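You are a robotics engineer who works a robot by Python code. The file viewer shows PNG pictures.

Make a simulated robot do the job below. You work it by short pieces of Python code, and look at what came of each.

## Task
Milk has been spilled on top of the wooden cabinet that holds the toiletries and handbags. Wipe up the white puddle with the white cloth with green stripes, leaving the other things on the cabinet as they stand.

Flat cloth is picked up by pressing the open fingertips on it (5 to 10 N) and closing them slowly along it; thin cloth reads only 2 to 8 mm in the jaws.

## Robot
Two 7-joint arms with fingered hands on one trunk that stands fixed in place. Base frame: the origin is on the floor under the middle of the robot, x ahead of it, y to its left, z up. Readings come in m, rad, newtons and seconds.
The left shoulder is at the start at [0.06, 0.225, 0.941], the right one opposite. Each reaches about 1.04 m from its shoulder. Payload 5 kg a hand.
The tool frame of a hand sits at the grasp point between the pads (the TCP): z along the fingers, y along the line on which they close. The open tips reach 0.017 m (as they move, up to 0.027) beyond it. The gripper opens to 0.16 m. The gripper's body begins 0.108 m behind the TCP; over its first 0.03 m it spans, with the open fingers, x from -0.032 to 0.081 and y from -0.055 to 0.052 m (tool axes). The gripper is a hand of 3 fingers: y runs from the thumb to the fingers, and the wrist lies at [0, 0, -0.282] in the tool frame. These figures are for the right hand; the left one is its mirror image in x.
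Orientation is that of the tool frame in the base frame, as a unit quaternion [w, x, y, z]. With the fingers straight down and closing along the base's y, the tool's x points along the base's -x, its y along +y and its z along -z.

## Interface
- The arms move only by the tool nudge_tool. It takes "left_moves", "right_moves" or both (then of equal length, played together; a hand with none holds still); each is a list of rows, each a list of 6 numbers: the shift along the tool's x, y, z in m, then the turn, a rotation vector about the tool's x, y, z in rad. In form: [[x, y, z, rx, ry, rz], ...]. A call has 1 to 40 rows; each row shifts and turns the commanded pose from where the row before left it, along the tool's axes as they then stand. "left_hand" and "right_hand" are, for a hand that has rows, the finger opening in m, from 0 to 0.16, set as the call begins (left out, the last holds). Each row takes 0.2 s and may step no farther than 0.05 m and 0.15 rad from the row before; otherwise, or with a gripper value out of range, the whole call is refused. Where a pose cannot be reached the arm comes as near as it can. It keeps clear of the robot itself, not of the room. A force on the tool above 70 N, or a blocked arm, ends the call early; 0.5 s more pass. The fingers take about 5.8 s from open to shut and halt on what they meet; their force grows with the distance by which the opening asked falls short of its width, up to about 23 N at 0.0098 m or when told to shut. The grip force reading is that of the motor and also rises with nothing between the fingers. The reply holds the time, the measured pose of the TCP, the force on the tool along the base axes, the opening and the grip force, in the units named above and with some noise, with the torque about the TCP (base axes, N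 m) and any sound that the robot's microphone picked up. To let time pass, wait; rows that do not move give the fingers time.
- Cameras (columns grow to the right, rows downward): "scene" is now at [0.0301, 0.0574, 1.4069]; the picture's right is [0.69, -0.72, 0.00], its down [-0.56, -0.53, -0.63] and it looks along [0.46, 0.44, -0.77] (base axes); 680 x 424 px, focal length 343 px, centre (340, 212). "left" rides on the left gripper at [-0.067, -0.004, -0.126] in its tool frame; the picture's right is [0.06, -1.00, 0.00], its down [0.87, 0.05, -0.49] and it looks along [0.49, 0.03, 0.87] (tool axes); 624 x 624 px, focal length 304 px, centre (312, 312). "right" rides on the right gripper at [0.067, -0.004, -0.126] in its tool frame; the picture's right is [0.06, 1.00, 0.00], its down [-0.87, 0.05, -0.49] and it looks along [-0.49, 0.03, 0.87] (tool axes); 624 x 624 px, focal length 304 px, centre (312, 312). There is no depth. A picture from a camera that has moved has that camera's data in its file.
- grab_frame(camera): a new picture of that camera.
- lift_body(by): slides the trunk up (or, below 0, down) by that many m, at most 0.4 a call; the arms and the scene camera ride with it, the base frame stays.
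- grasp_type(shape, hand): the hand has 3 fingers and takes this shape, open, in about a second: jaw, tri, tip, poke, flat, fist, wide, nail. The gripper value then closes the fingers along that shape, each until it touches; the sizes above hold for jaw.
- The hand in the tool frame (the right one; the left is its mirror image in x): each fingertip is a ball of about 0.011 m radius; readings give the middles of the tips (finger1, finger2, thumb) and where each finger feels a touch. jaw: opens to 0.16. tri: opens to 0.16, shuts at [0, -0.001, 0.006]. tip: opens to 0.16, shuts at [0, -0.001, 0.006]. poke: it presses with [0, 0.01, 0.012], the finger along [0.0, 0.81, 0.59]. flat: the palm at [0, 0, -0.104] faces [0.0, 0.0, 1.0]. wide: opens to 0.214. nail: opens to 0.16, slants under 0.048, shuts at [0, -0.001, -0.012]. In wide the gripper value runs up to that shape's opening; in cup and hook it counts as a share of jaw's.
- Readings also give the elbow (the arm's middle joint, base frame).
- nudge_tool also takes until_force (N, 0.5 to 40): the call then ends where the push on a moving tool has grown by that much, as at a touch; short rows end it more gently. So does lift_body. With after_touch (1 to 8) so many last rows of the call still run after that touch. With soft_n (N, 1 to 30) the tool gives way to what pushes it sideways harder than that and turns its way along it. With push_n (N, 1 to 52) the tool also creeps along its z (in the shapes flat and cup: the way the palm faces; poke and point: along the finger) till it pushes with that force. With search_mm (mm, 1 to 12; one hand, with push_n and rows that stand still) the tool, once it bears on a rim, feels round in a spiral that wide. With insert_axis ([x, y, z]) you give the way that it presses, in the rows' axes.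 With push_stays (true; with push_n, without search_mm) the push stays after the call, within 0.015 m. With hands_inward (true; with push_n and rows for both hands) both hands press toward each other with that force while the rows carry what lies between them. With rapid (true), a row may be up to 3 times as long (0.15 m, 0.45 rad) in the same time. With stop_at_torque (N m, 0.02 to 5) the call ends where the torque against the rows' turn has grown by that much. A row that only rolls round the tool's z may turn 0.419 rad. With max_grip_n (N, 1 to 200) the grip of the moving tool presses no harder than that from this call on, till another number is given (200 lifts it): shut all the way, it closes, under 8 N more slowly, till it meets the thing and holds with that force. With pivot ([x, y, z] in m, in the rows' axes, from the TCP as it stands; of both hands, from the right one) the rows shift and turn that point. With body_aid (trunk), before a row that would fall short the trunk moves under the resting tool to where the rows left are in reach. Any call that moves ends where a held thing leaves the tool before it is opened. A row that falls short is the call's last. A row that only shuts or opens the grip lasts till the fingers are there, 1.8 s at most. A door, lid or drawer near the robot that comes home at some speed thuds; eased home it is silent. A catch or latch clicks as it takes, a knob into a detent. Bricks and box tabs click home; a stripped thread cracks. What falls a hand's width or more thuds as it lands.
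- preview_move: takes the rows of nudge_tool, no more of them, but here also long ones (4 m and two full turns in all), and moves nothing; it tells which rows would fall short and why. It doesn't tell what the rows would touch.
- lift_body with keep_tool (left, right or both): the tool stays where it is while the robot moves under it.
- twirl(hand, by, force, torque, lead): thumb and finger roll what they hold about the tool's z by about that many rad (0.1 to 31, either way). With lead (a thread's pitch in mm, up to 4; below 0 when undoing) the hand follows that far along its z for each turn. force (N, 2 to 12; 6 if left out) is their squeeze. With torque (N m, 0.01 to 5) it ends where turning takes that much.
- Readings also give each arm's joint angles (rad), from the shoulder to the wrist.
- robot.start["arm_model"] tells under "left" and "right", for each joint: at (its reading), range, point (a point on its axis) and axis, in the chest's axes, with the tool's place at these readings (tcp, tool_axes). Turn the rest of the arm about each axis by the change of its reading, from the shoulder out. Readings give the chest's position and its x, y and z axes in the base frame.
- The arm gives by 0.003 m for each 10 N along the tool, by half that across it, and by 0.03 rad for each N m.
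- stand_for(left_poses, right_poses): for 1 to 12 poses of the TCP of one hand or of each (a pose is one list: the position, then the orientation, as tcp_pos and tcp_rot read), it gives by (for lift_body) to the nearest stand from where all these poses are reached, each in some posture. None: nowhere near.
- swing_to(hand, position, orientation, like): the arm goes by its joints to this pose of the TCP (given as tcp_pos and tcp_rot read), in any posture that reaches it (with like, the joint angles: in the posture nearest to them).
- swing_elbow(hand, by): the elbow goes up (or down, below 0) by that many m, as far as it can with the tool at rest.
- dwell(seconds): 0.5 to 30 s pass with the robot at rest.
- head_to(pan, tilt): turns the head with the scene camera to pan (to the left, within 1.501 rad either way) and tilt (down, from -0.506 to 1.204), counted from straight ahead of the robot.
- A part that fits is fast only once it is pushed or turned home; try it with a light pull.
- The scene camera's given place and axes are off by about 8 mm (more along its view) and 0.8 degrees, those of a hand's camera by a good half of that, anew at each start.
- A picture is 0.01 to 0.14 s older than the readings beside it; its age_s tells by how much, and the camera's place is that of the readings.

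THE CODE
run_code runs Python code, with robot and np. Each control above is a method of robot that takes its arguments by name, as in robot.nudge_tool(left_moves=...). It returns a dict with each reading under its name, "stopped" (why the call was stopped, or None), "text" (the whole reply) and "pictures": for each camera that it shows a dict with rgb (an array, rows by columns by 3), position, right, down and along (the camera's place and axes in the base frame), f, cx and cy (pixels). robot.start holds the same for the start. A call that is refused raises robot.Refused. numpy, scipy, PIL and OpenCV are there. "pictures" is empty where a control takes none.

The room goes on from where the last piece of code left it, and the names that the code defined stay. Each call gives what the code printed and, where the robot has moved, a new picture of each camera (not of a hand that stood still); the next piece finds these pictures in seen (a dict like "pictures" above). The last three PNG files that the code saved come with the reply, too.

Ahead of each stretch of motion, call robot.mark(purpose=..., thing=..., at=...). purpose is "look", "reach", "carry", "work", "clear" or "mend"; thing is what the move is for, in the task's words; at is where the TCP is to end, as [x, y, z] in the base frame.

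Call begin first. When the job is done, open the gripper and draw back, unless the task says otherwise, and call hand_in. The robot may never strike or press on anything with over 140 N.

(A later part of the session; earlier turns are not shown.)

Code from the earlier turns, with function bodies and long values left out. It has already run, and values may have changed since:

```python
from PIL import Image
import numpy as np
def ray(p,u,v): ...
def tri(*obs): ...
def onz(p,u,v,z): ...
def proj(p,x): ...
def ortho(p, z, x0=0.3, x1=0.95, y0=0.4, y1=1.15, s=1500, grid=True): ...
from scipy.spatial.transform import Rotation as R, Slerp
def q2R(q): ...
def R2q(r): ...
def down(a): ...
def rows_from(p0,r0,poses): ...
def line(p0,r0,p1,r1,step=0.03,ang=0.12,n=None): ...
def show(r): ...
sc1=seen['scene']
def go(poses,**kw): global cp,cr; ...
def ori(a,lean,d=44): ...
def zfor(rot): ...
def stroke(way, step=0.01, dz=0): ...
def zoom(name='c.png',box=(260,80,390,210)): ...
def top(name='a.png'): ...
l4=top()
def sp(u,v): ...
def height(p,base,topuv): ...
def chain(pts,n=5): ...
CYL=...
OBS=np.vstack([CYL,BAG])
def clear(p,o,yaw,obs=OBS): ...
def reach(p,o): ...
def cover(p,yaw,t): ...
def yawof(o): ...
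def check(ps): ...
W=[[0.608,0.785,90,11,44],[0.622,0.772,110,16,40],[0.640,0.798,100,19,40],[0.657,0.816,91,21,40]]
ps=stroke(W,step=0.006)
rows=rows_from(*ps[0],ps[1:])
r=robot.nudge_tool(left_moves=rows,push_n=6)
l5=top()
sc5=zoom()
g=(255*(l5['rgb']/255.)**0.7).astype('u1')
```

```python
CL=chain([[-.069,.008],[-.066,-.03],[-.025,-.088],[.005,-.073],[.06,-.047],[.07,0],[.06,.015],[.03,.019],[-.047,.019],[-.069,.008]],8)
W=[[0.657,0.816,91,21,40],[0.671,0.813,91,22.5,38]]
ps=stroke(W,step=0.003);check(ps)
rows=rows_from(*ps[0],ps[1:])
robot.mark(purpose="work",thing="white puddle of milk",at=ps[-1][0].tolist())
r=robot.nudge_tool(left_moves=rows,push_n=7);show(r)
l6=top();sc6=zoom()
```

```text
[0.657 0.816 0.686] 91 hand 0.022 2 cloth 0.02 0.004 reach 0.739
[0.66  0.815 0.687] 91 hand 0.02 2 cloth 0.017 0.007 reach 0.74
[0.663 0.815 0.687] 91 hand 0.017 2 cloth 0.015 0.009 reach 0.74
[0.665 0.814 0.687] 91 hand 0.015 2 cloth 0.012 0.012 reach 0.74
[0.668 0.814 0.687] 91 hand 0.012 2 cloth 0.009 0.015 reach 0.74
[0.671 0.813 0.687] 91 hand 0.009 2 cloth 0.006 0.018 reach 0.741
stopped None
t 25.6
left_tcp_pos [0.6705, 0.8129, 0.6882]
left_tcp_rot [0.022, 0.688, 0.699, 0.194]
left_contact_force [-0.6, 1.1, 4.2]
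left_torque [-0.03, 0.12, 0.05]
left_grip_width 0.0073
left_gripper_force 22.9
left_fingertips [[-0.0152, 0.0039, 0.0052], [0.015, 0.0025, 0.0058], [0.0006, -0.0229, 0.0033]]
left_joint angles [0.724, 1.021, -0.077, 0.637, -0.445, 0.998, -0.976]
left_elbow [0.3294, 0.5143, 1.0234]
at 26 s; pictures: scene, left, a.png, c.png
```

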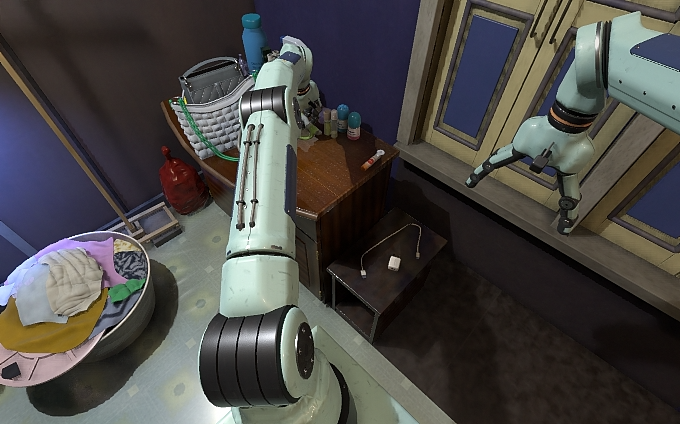

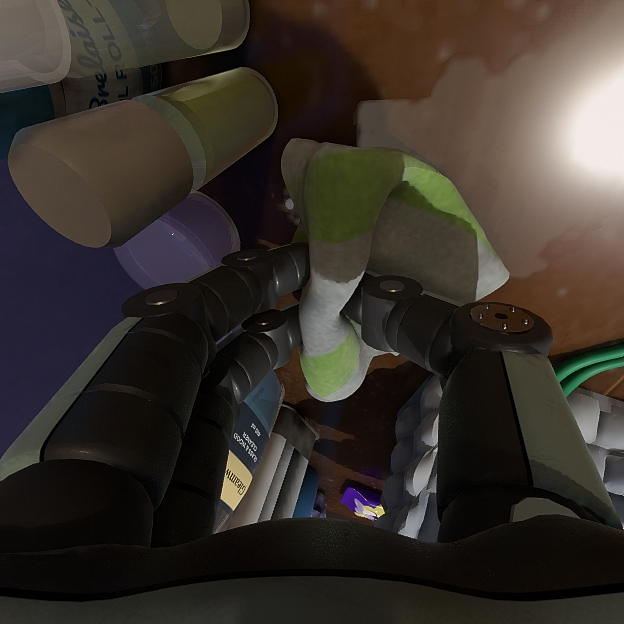

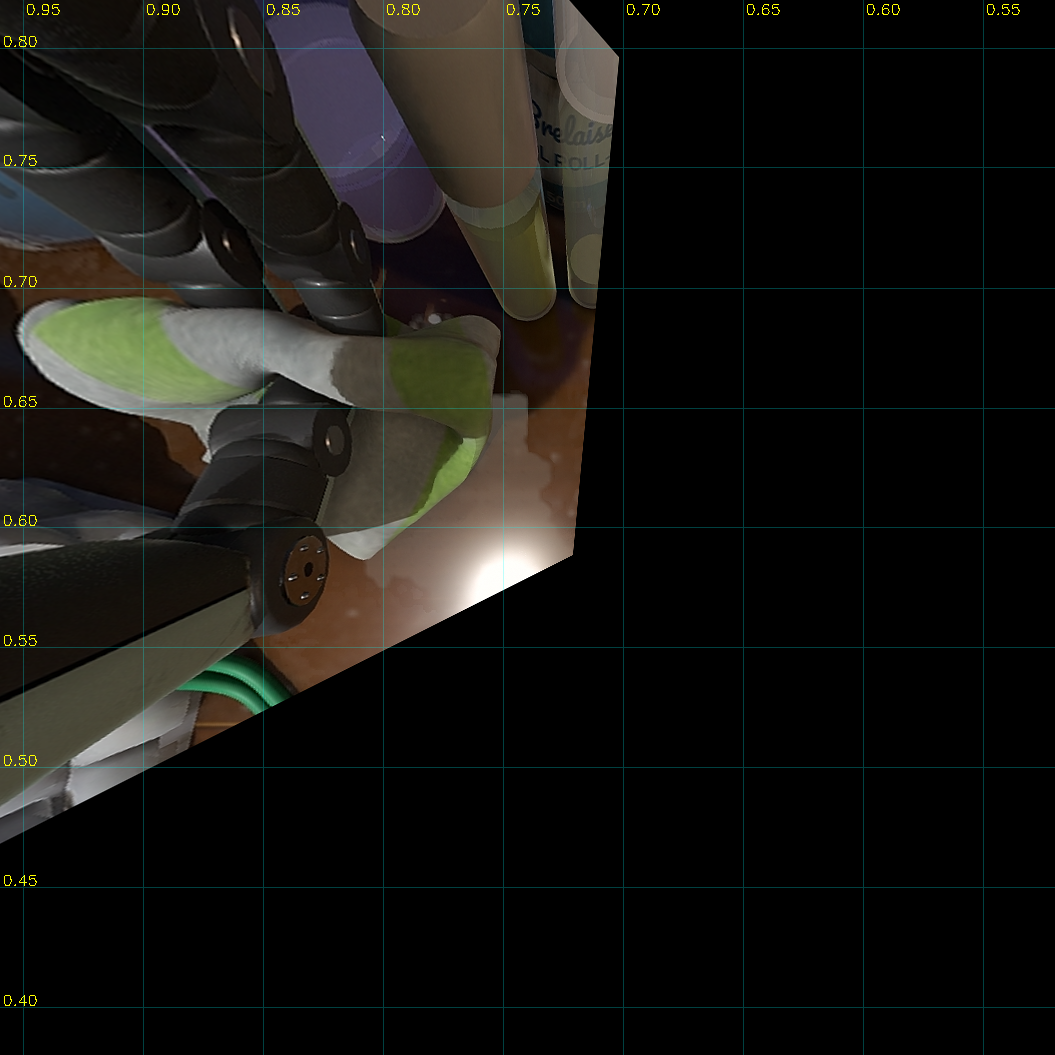

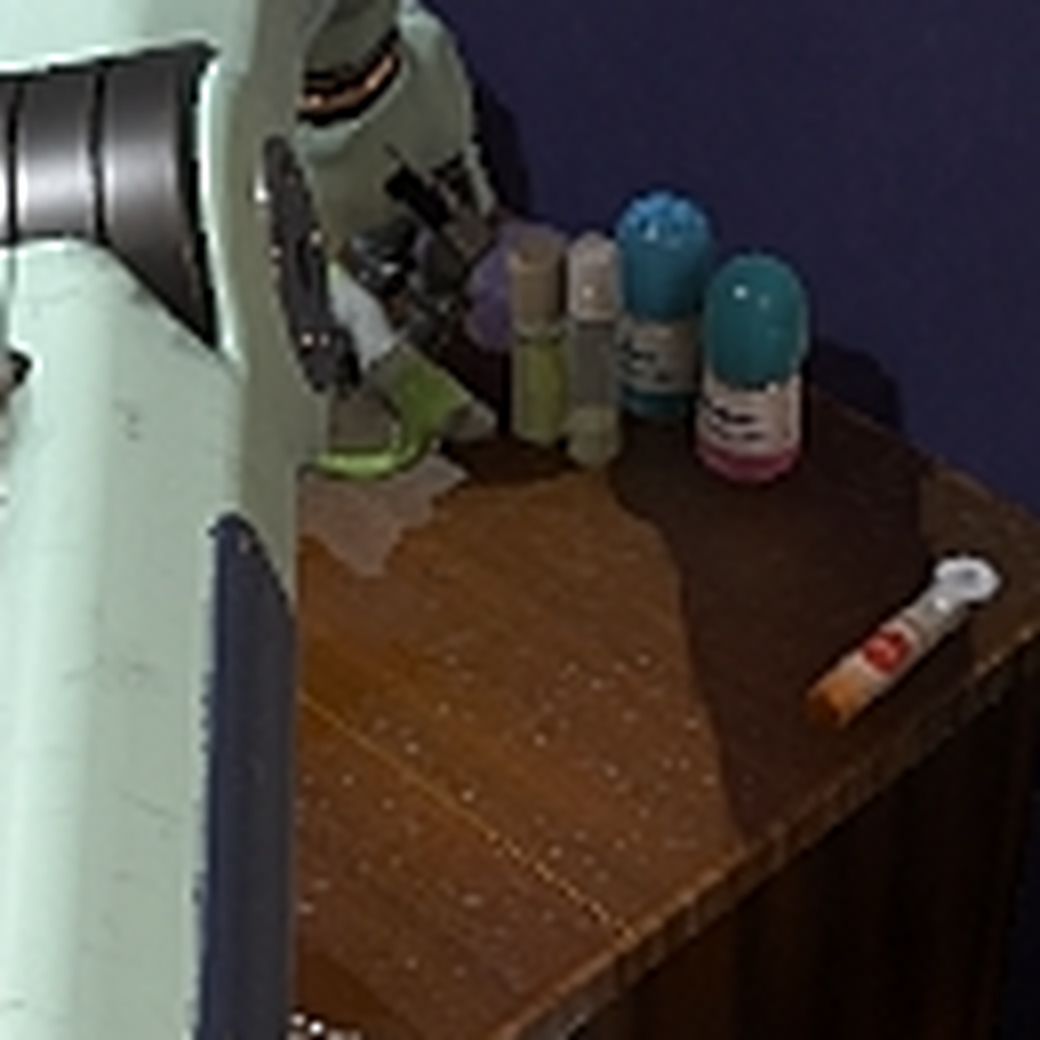

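```python
CYL[0,3]=0.746;OBS[0,3]=0.746
W=[[0.671,0.813,91,22.5,38],[0.670,0.807,90,23,36],[0.652,0.795,92,22,34],[0.632,0.768,97,19,28],[0.620,0.745,100,16,28],[0.603,0.738,98,13,34],[0.594,0.76,94,11,42],[0.606,0.787,90,12,44],[0.64,0.805,90,17,42]]
ps=stroke(W,step=0.007);check(ps)
rows=rows_from(*ps[0],ps[1:]);print(len(rows))
print(robot.preview_move(left_moves=rows)['text'])
```

```text
[0.671 0.813 0.687] 91 hand 0.009 2 cloth 0.006 0.018 reach 0.741
[0.67  0.806 0.687] 90 hand 0.012 2 cloth 0.005 0.02 reach 0.734
[0.665 0.802 0.687] 90 hand 0.01 0 cloth 0.007 0.018 reach 0.729
[0.659 0.799 0.687] 91 hand 0.01 0 cloth 0.011 0.014 reach 0.723
[0.652 0.795 0.687] 92 hand 0.01 0 cloth 0.015 0.012 reach 0.718
[0.648 0.791 0.687] 93 hand 0.009 0 cloth 0.018 0.014 reach 0.714
[0.643 0.785 0.687] 94 hand 0.008 0 cloth 0.02 0.019 reach 0.711
[0.639 0.78  0.687] 95 hand 0.008 0 cloth 0.024 0.023 reach 0.707
[0.636 0.774 0.687] 96 hand 0.008 0 cloth 0.028 0.028 reach 0.704
[0.632 0.768 0.687] 97 hand 0.008 0 cloth 0.031 0.033 reach 0.701
[0.629 0.762 0.687] 98 hand 0.009 0 cloth 0.034 0.038 reach 0.697
[0.626 0.755 0.687] 99 hand 0.01 0 cloth 0.038 0.043 reach 0.694
[0.623 0.749 0.687] 100 hand 0.013 0 cloth 0.041 0.048 reach 0.691
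[0.619 0.744 0.686] 100 hand 0.017 0 cloth 0.045 0.05 reach 0.689
[0.613 0.741 0.686] 99 hand 0.023 0 cloth 0.053 0.052 reach 0.687
[0.606 0.738 0.685] 98 hand 0.029 0 cloth 0.061 0.052 reach 0.685
[0.601 0.739 0.685] 98 hand 0.033 0 cloth 0.065 0.048 reach 0.686
[0.598 0.744 0.684] 96 hand 0.035 0 cloth 0.068 0.042 reach 0.69
[0.595 0.752 0.684] 95 hand 0.036 0 cloth 0.07 0.035 reach 0.697
[0.594 0.76  0.684] 94 hand 0.037 0 cloth 0.071 0.03 reach 0.702
[0.595 0.767 0.684] 93 hand 0.037 0 cloth 0.071 0.024 reach 0.707
[0.597 0.773 0.684] 92 hand 0.036 0 cloth 0.069 0.018 reach 0.713
[0.601 0.78  0.684] 91 hand 0.035 0 cloth 0.066 0.013 reach 0.719
[0.605 0.785 0.684] 90 hand 0.033 0 cloth 0.062 0.008 reach 0.724
[0.609 0.79  0.684] 90 hand 0.032 0 cloth 0.058 0.005 reach 0.728
[0.613 0.794 0.684] 90 hand 0.03 0 cloth 0.054 0.002 reach 0.731
[0.619 0.797 0.684] 90 hand 0.029 0 cloth 0.049 -0.0 reach 0.734
[0.625 0.801 0.685] 90 hand 0.027 0 cloth 0.044 -0.002 reach 0.736
[0.632 0.803 0.685] 90 hand 0.024 0 cloth 0.038 -0.003 reach 0.737
[0.64  0.805 0.685] 90 hand 0.021 0 cloth 0.031 -0.003 reach 0.738
29
every row is in reach
left fingertips at the last pose, as now bent (base frame): [[0.646, 0.792, 0.677], [0.644, 0.821, 0.681], [0.62, 0.807, 0.676]]
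at 26 s; pictures: scene
```

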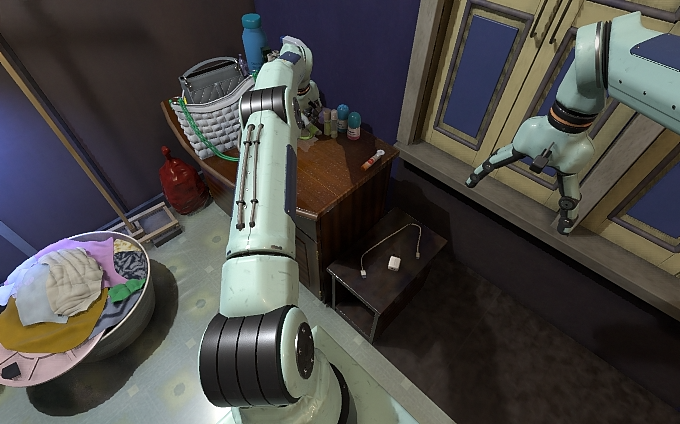

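```python
W=[[0.671,0.813,91,22.5,38],[0.669,0.808,90,23,36],[0.648,0.796,92,22,33],[0.627,0.768,98,19,28],[0.617,0.745,102,16,28],[0.602,0.738,98,13,34],[0.594,0.76,94,11,42],[0.608,0.785,90,12,44],[0.642,0.803,90,17,42]]
ps=stroke(W,step=0.007)
print(min(clear(p,o,yawof(o))[0][:2].min() for p,o in ps))
rows=rows_from(*ps[0],ps[1:])
robot.mark(purpose="work",thing="white puddle of milk",at=ps[-1][0].tolist())
r=robot.nudge_tool(left_moves=rows,push_n=9);show(r)
l7=top();sc7=zoom()
```

```text
0.012088821948569277
stopped None
t 31.8
left_tcp_pos [0.6445, 0.8048, 0.6854]
left_tcp_rot [0.004, 0.699, 0.701, 0.144]
left_contact_force [-1.0, -0.9, 4.5]
left_torque [-0.08, 0.14, 0.05]
left_grip_width 0.006
left_gripper_force 23.1
left_fingertips [[-0.0144, 0.0046, 0.0054], [0.015, 0.0025, 0.0058], [-0.0001, -0.0214, 0.0039]]
left_joint angles [0.716, 1.016, -0.11, 0.627, -0.485, 1.14, -1.033]
left_elbow [0.3301, 0.5091, 1.0299]
at 32 s; pictures: scene, left, a.png, c.png
```

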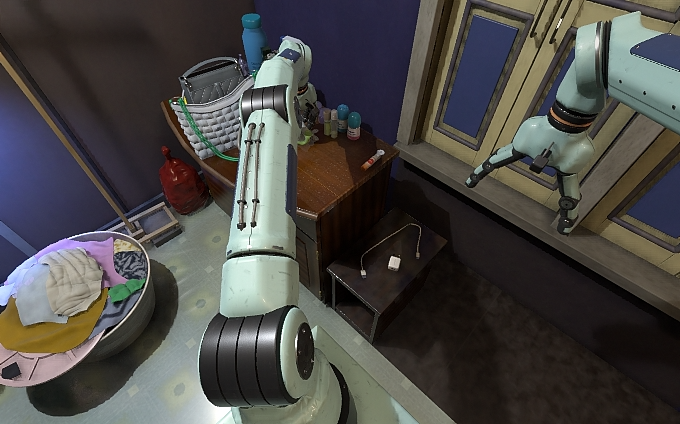

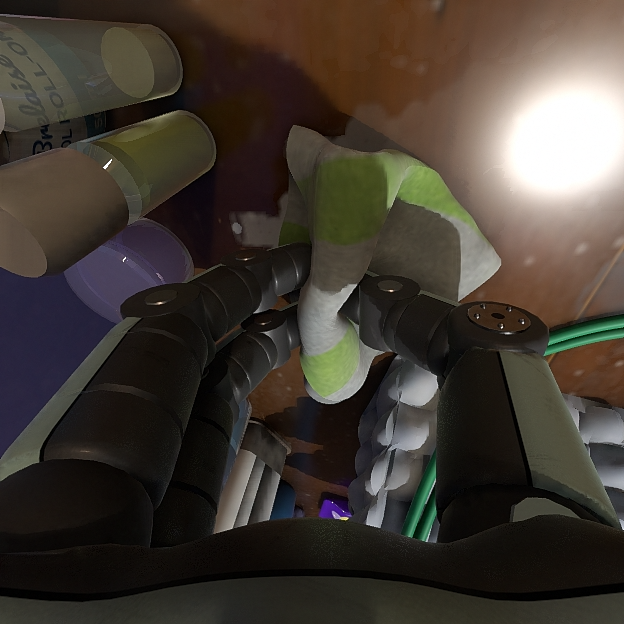

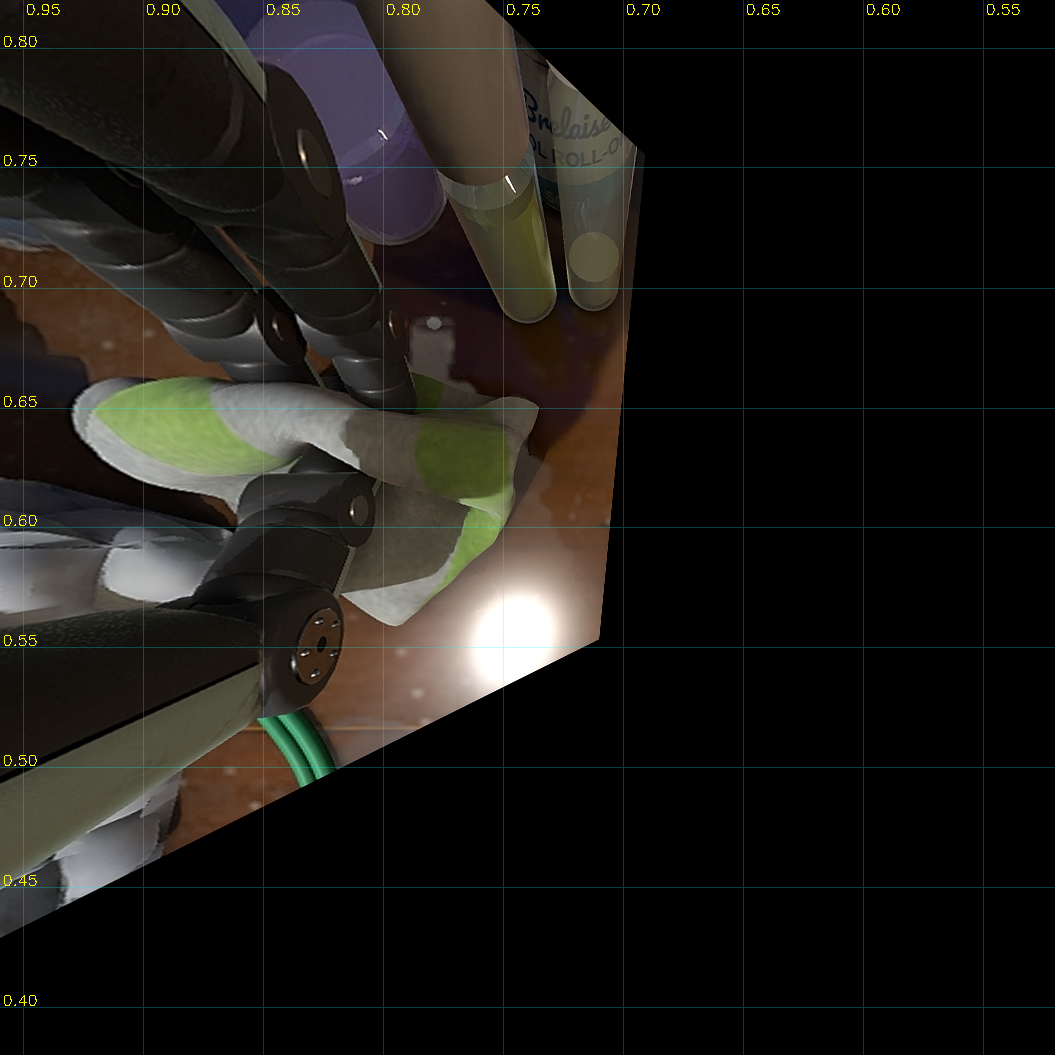

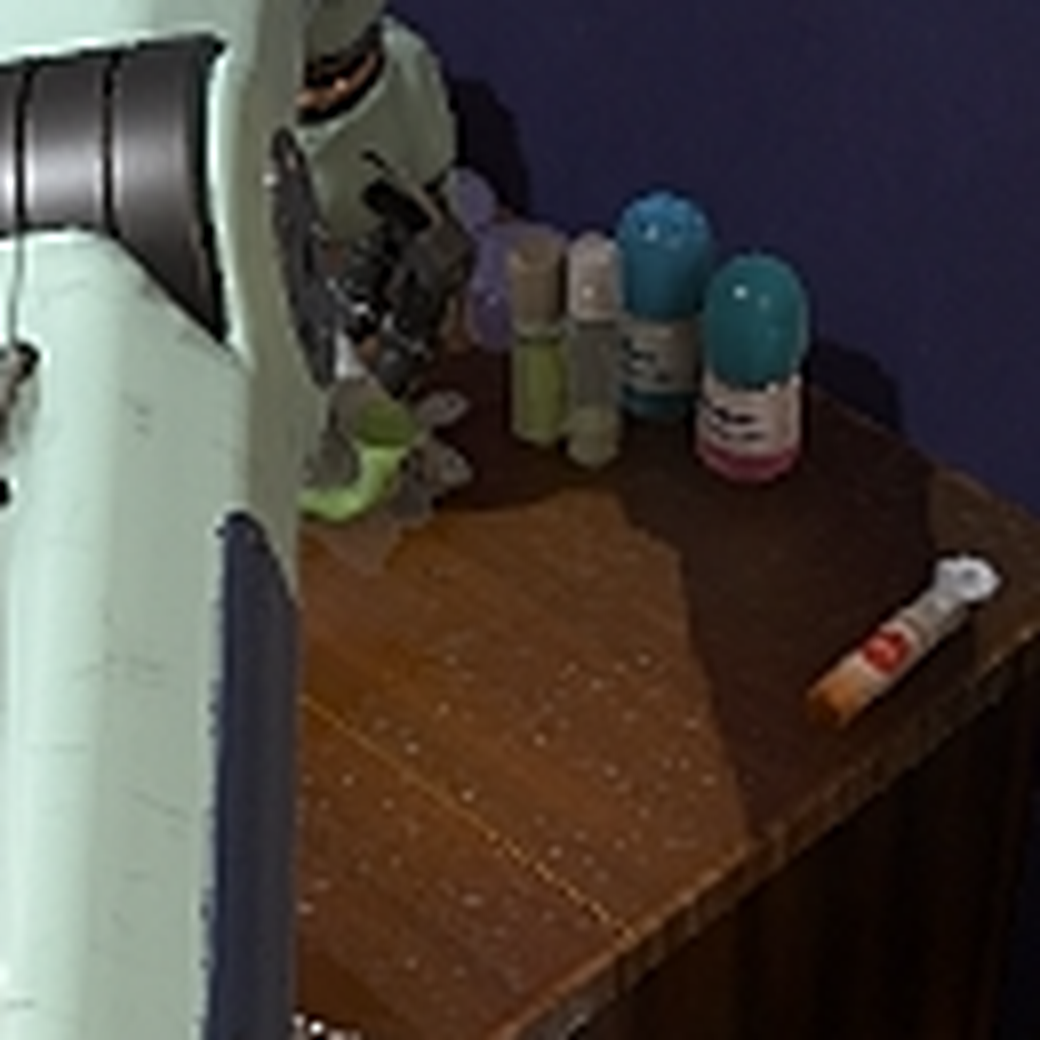

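```python
far=[[0.660,0.812,90,21,39],[0.673,0.812,89,24,34],[0.670,0.806,89,24,32]]
back=[[0.647,0.795,92,22,32],[0.626,0.768,99,19,28],[0.617,0.742,103,16,28],[0.604,0.718,98,12,34]]
side=[[0.586,0.725,94,9,42],[0.583,0.76,92,9,44],[0.603,0.785,90,12,44],[0.642,0.803,90,17,42]]
W1=[[0.6445,0.8048,90,17,42]]+far+back+side
ps=stroke(W1,step=0.008);print(len(ps),np.min([clear(p,o,yawof(o))[0] for p,o in ps],0).round(3),np.min([clear(p,o,yawof(o))[1] for p,o in ps],0).round(3))
rows=rows_from(*ps[0],ps[1:])
pv=robot.preview_move(left_moves=rows)['text'];print(pv)
assert 'every row' in pv
robot.mark(purpose="work",thing="white puddle of milk",at=ps[-1][0].tolist())
r=robot.nudge_tool(left_moves=rows,push_n=7);show(r)
l8=top('b.png')
if not r['stopped'] and r['left_grip_width']>0.004:
    W2=[r['left_tcp_pos'][:2]+[90,17,42]]+far+back+[[0.60,0.685,85,9,44]]
    ps=stroke(W2,step=0.008);rows=rows_from(*ps[0],ps[1:])
    robot.mark(purpose="work",thing="white puddle of milk",at=ps[-1][0].tolist())
    r=robot.nudge_tool(left_moves=rows,push_n=7);show(r)
l9=top();sc9=zoom()
```

```text
37 [0.011 0.026 0.009 0.018 0.072 0.045 0.04  0.054 0.077 0.053 0.073 0.05
 0.047] [ 0.006  0.024  0.027  0.027  0.078  0.053 -0.001  0.009  0.029  0.017
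  0.038  0.014  0.02 ]
every row is in reach
left fingertips at the last pose, as now bent (base frame): [[0.649, 0.789, 0.677], [0.645, 0.819, 0.681], [0.623, 0.804, 0.675]]
stopped None
t 39.5
left_tcp_pos [0.6421, 0.8028, 0.6868]
left_tcp_rot [0.007, 0.699, 0.7, 0.147]
left_contact_force [-1.2, -0.6, 3.0]
left_torque [-0.05, 0.15, 0.07]
left_grip_width 0.0056
left_gripper_force 23.0
left_fingertips [[-0.0144, 0.0046, 0.0054], [0.015, 0.0025, 0.0058], [-0.0001, -0.0214, 0.0039]]
left_joint angles [0.714, 0.998, -0.11, 0.661, -0.475, 1.11, -1.023]
left_elbow [0.3284, 0.5112, 1.0321]
stopped None
t 44.9
left_tcp_pos [0.6042, 0.6888, 0.6836]
left_tcp_rot [-0.004, 0.733, 0.675, 0.082]
left_contact_force [0.5, 4.3, 10.4]
left_torque [0.09, 0.12, 0.01]
left_grip_width 0.006
left_gripper_force 22.8
left_fingertips [[-0.0144, 0.0046, 0.0054], [0.015, 0.0025, 0.0058], [0.0005, -0.0201, 0.0043]]
left_joint angles [0.583, 0.771, -0.145, 1.185, -0.508, 0.953, -0.883]
left_elbow [0.3145, 0.477, 1.1274]
at 45 s; pictures: scene, left, b.png, a.png, c.png
```

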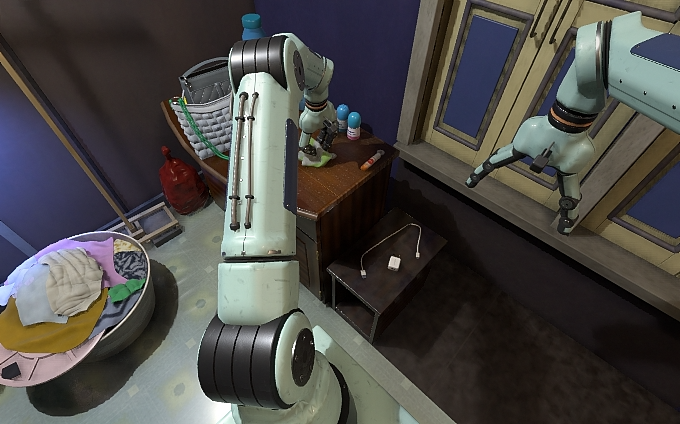

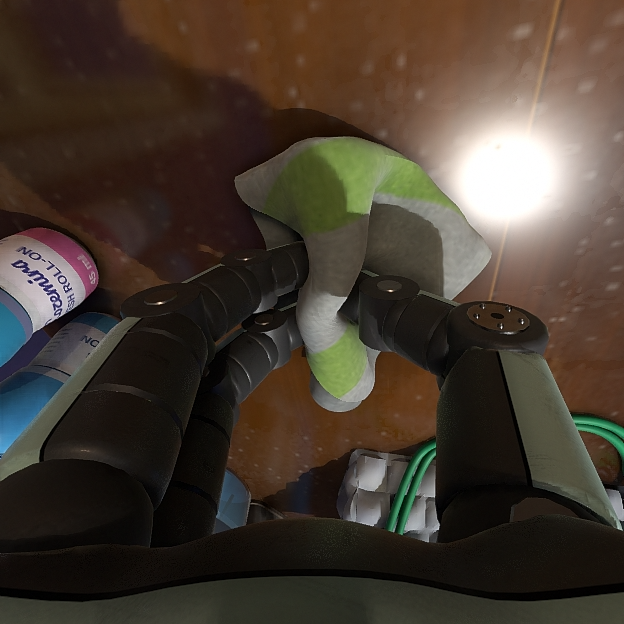

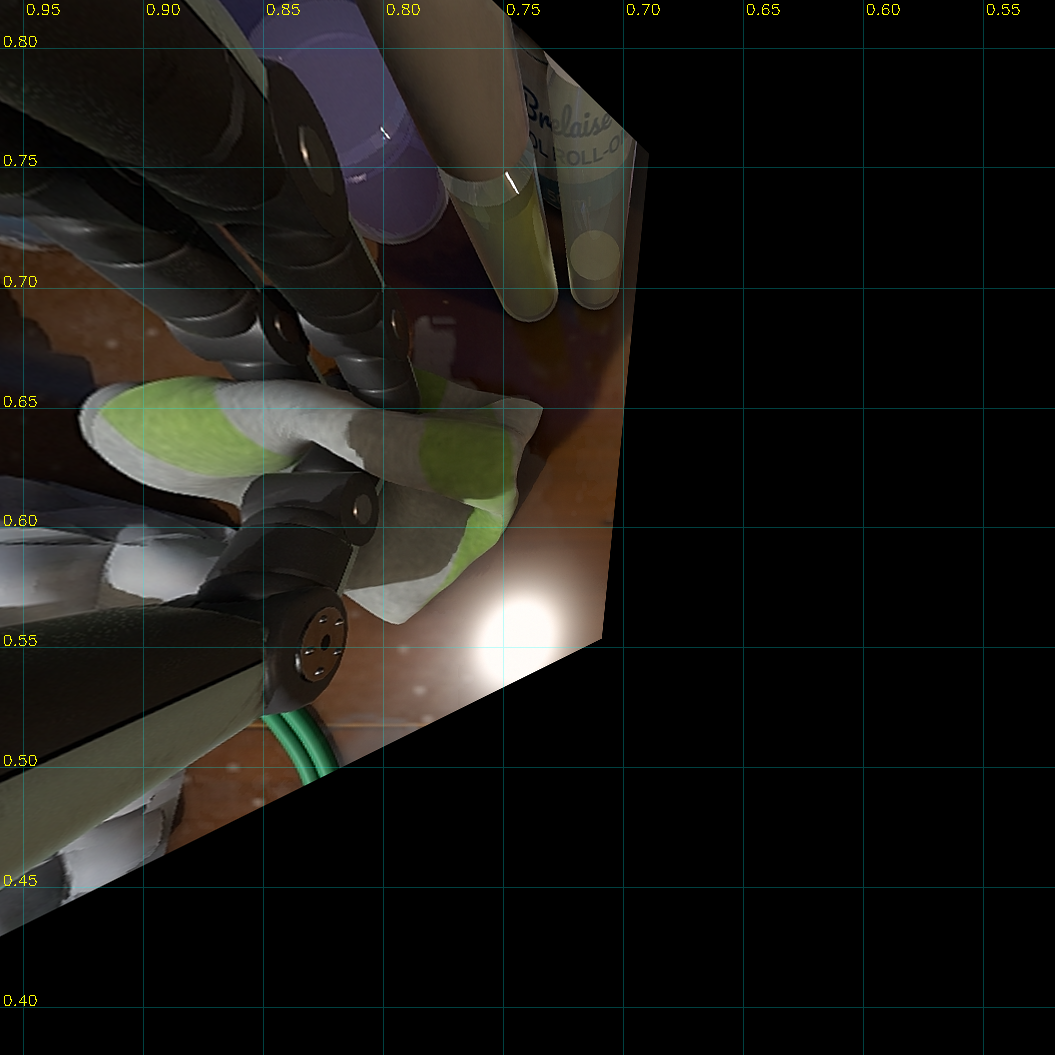

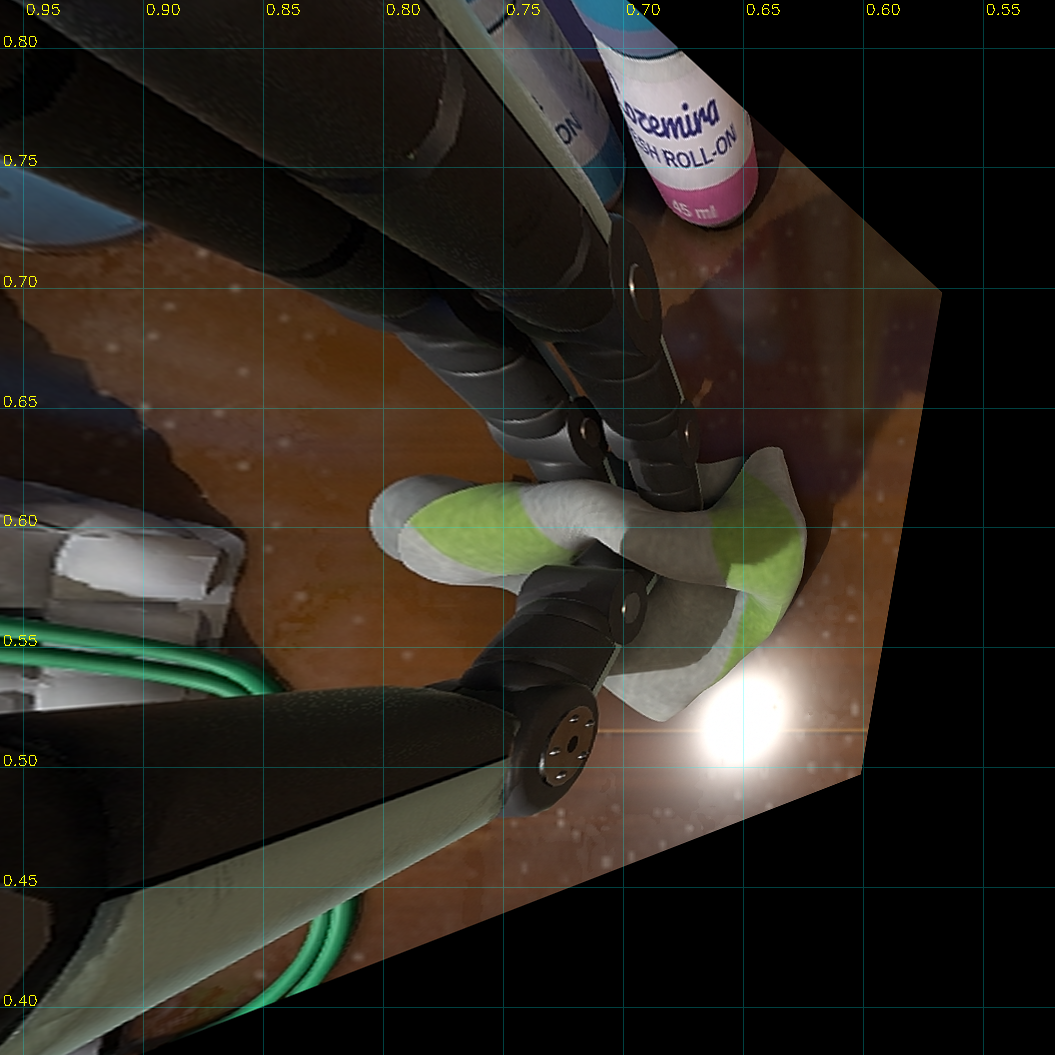

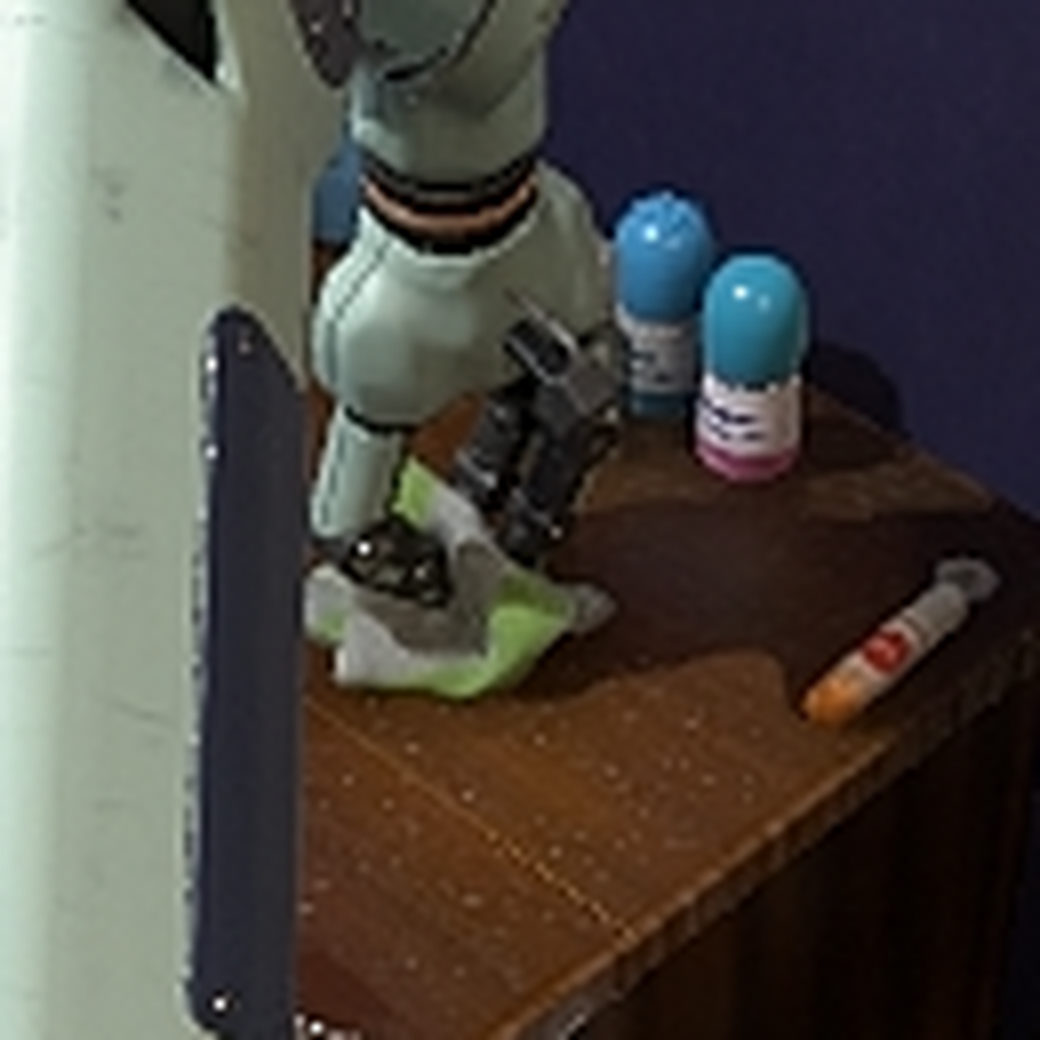

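```python
cp=np.array([0.602,0.687,0.682]);cr=ori(85,9,44)
robot.mark(purpose="carry",thing="white cloth with green stripes",at=[0.55,0.665,0.735])
m=(np.array([0.592,0.682,0.715]),ori(79,7,44))
r=go(line(cp,cr,*m,n=3)+line(*m,[0.55,0.665,0.735],ori(62,3,44),n=4));show(r)
l10=top();sc10=zoom()
g=(255*(l10['rgb']/255.)**0.75).astype('u1')
Image.fromarray(g).crop((200,300,460,530)).resize((1170,1035),Image.LANCZOS).save('b.png')
```

```text
stopped None
t 46.9
left_tcp_pos [0.5531, 0.665, 0.7292]
left_tcp_rot [-0.005, 0.856, 0.516, 0.025]
left_contact_force [-0.3, 0.6, 0.1]
left_torque [-0.01, 0.02, 0.1]
left_grip_width 0.0054
left_gripper_force 23.5
left_fingertips [[-0.015, 0.0036, 0.0051], [0.014, 0.001, 0.0061], [0.0003, -0.021, 0.004]]
left_joint angles [0.627, 0.632, -0.066, 1.299, -0.592, 1.119, -1.333]
left_elbow [0.2759, 0.4759, 1.1688]
at 47 s; pictures: scene, left, a.png, c.png, b.png
```

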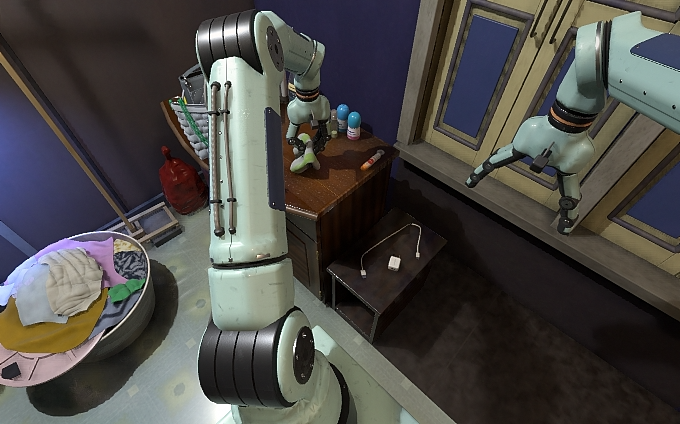

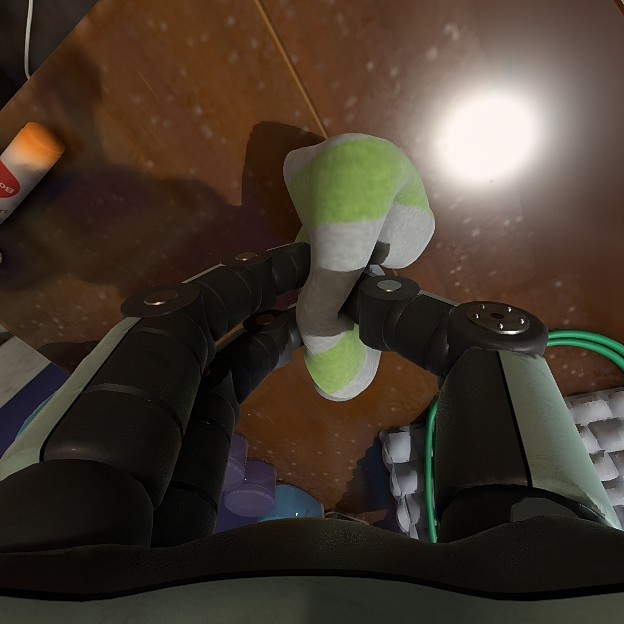

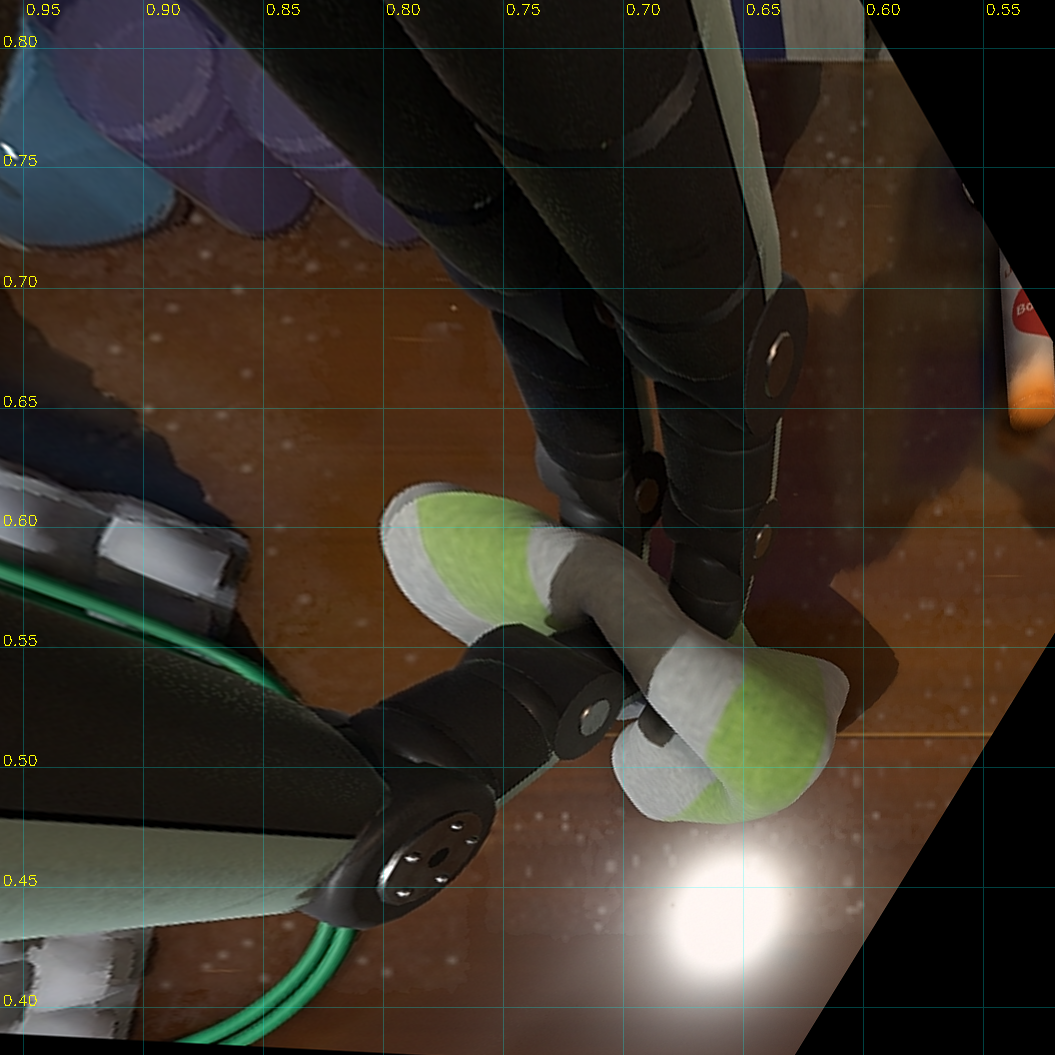

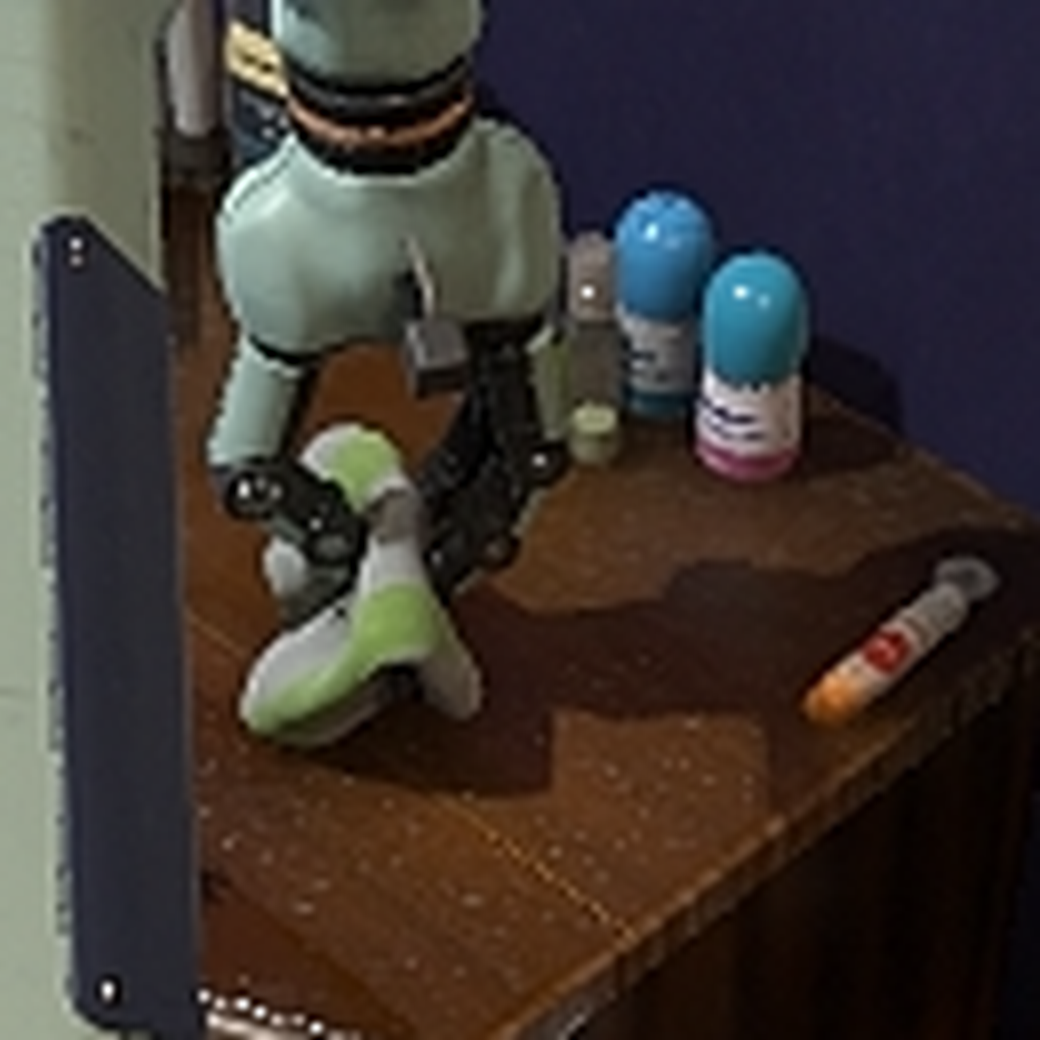

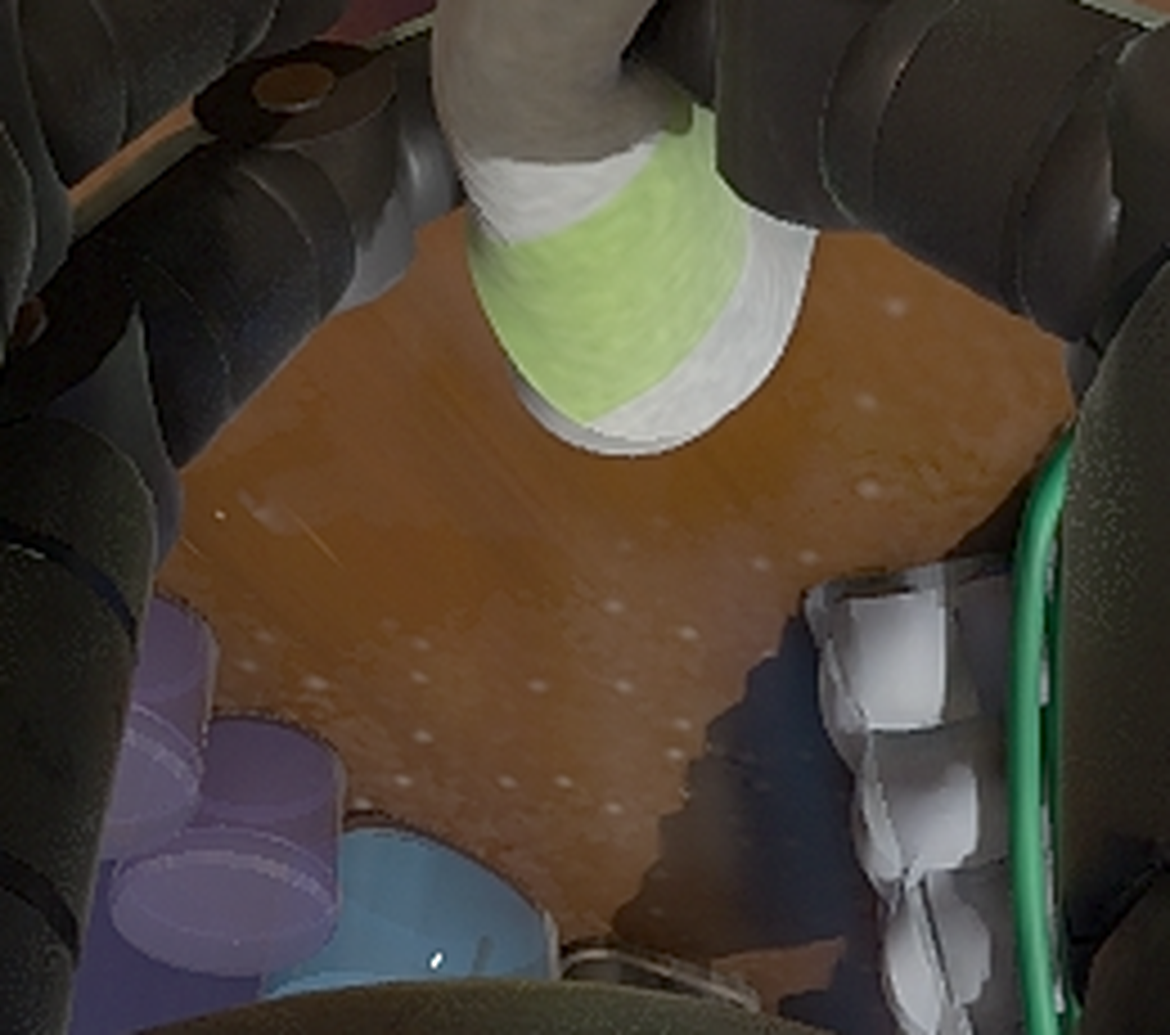

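```python
cp=np.array(r['left_tcp_pos']);cr=q2R(r['left_tcp_rot'])
robot.mark(purpose="carry",thing="white cloth with green stripes",at=[0.497,0.66,0.69])
m=(np.array([0.497,0.66,0.718]),down(88))
r=go(line(cp,cr,*m,n=5)+line(*m,[0.497,0.66,0.689],down(90),n=4));show(r)
```

```text
stopped None
t 49.4
left_tcp_pos [0.4962, 0.6602, 0.6908]
left_tcp_rot [-0.004, 0.708, 0.706, 0.001]
left_contact_force [-0.6, 1.5, 3.9]
left_torque [0.02, 0.04, -0.1]
left_grip_width 0.0048
left_gripper_force 22.8
left_fingertips [[-0.0147, 0.0026, 0.0042], [0.015, 0.0018, 0.0059], [0.0003, -0.021, 0.004]]
left_joint angles [0.627, 0.607, -0.171, 1.454, -0.483, 0.995, -0.895]
left_elbow [0.2698, 0.4793, 1.1754]
at 49 s; pictures: scene, left
```

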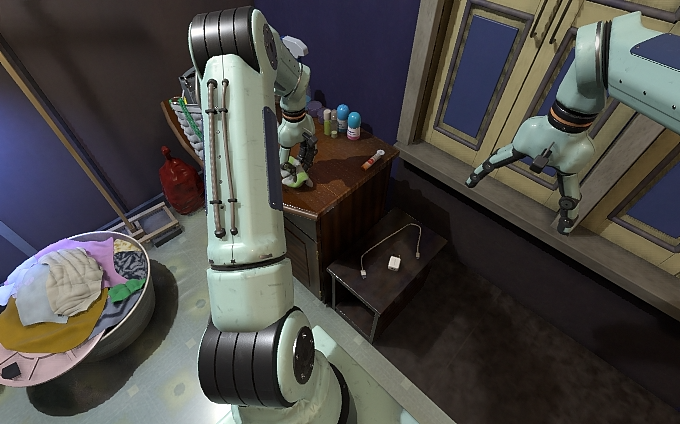

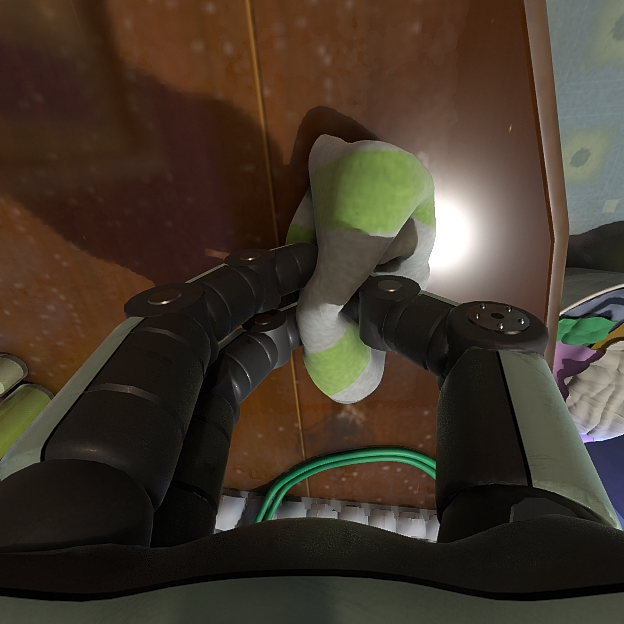

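```python
robot.mark(purpose="clear",thing="white cloth with green stripes",at=[0.47,0.655,0.86])
a=(np.array([0.497,0.66,0.70]),cr);b=(np.array([0.495,0.66,0.76]),cr)
r=go(line(cp,cr,*a,n=9)+line(*a,*b,n=5)+line(*b,[0.47,0.655,0.86],cr,n=4),left_hand=0.09);show(r)
sc11=zoom(box=(230,60,410,240));l11=top()
A=np.hstack([sc1['rgb'][60:230,230:410],sc11['rgb'][60:230,230:410]])
Image.fromarray(A).resize((1800,850),Image.LANCZOS).save('b.png')
```

```text
stopped None
t 53.5
left_tcp_pos [0.4685, 0.6545, 0.8608]
left_tcp_rot [-0.002, 0.707, 0.707, 0.0]
left_contact_force [-0.1, -0.1, -0.7]
left_torque [0.03, -0.04, 0.01]
left_grip_width 0.0896
left_gripper_force 0.0
left_fingertips [[-0.0147, 0.0564, 0.0062], [0.0154, 0.0547, 0.006], [-0.0006, -0.057, 0.0055]]
left_joint angles [0.545, 0.351, -0.194, 1.414, -0.604, 1.363, -1.038]
left_elbow [0.2032, 0.44, 1.2483]
at 54 s; pictures: scene, left, c.png, a.png, b.png
```

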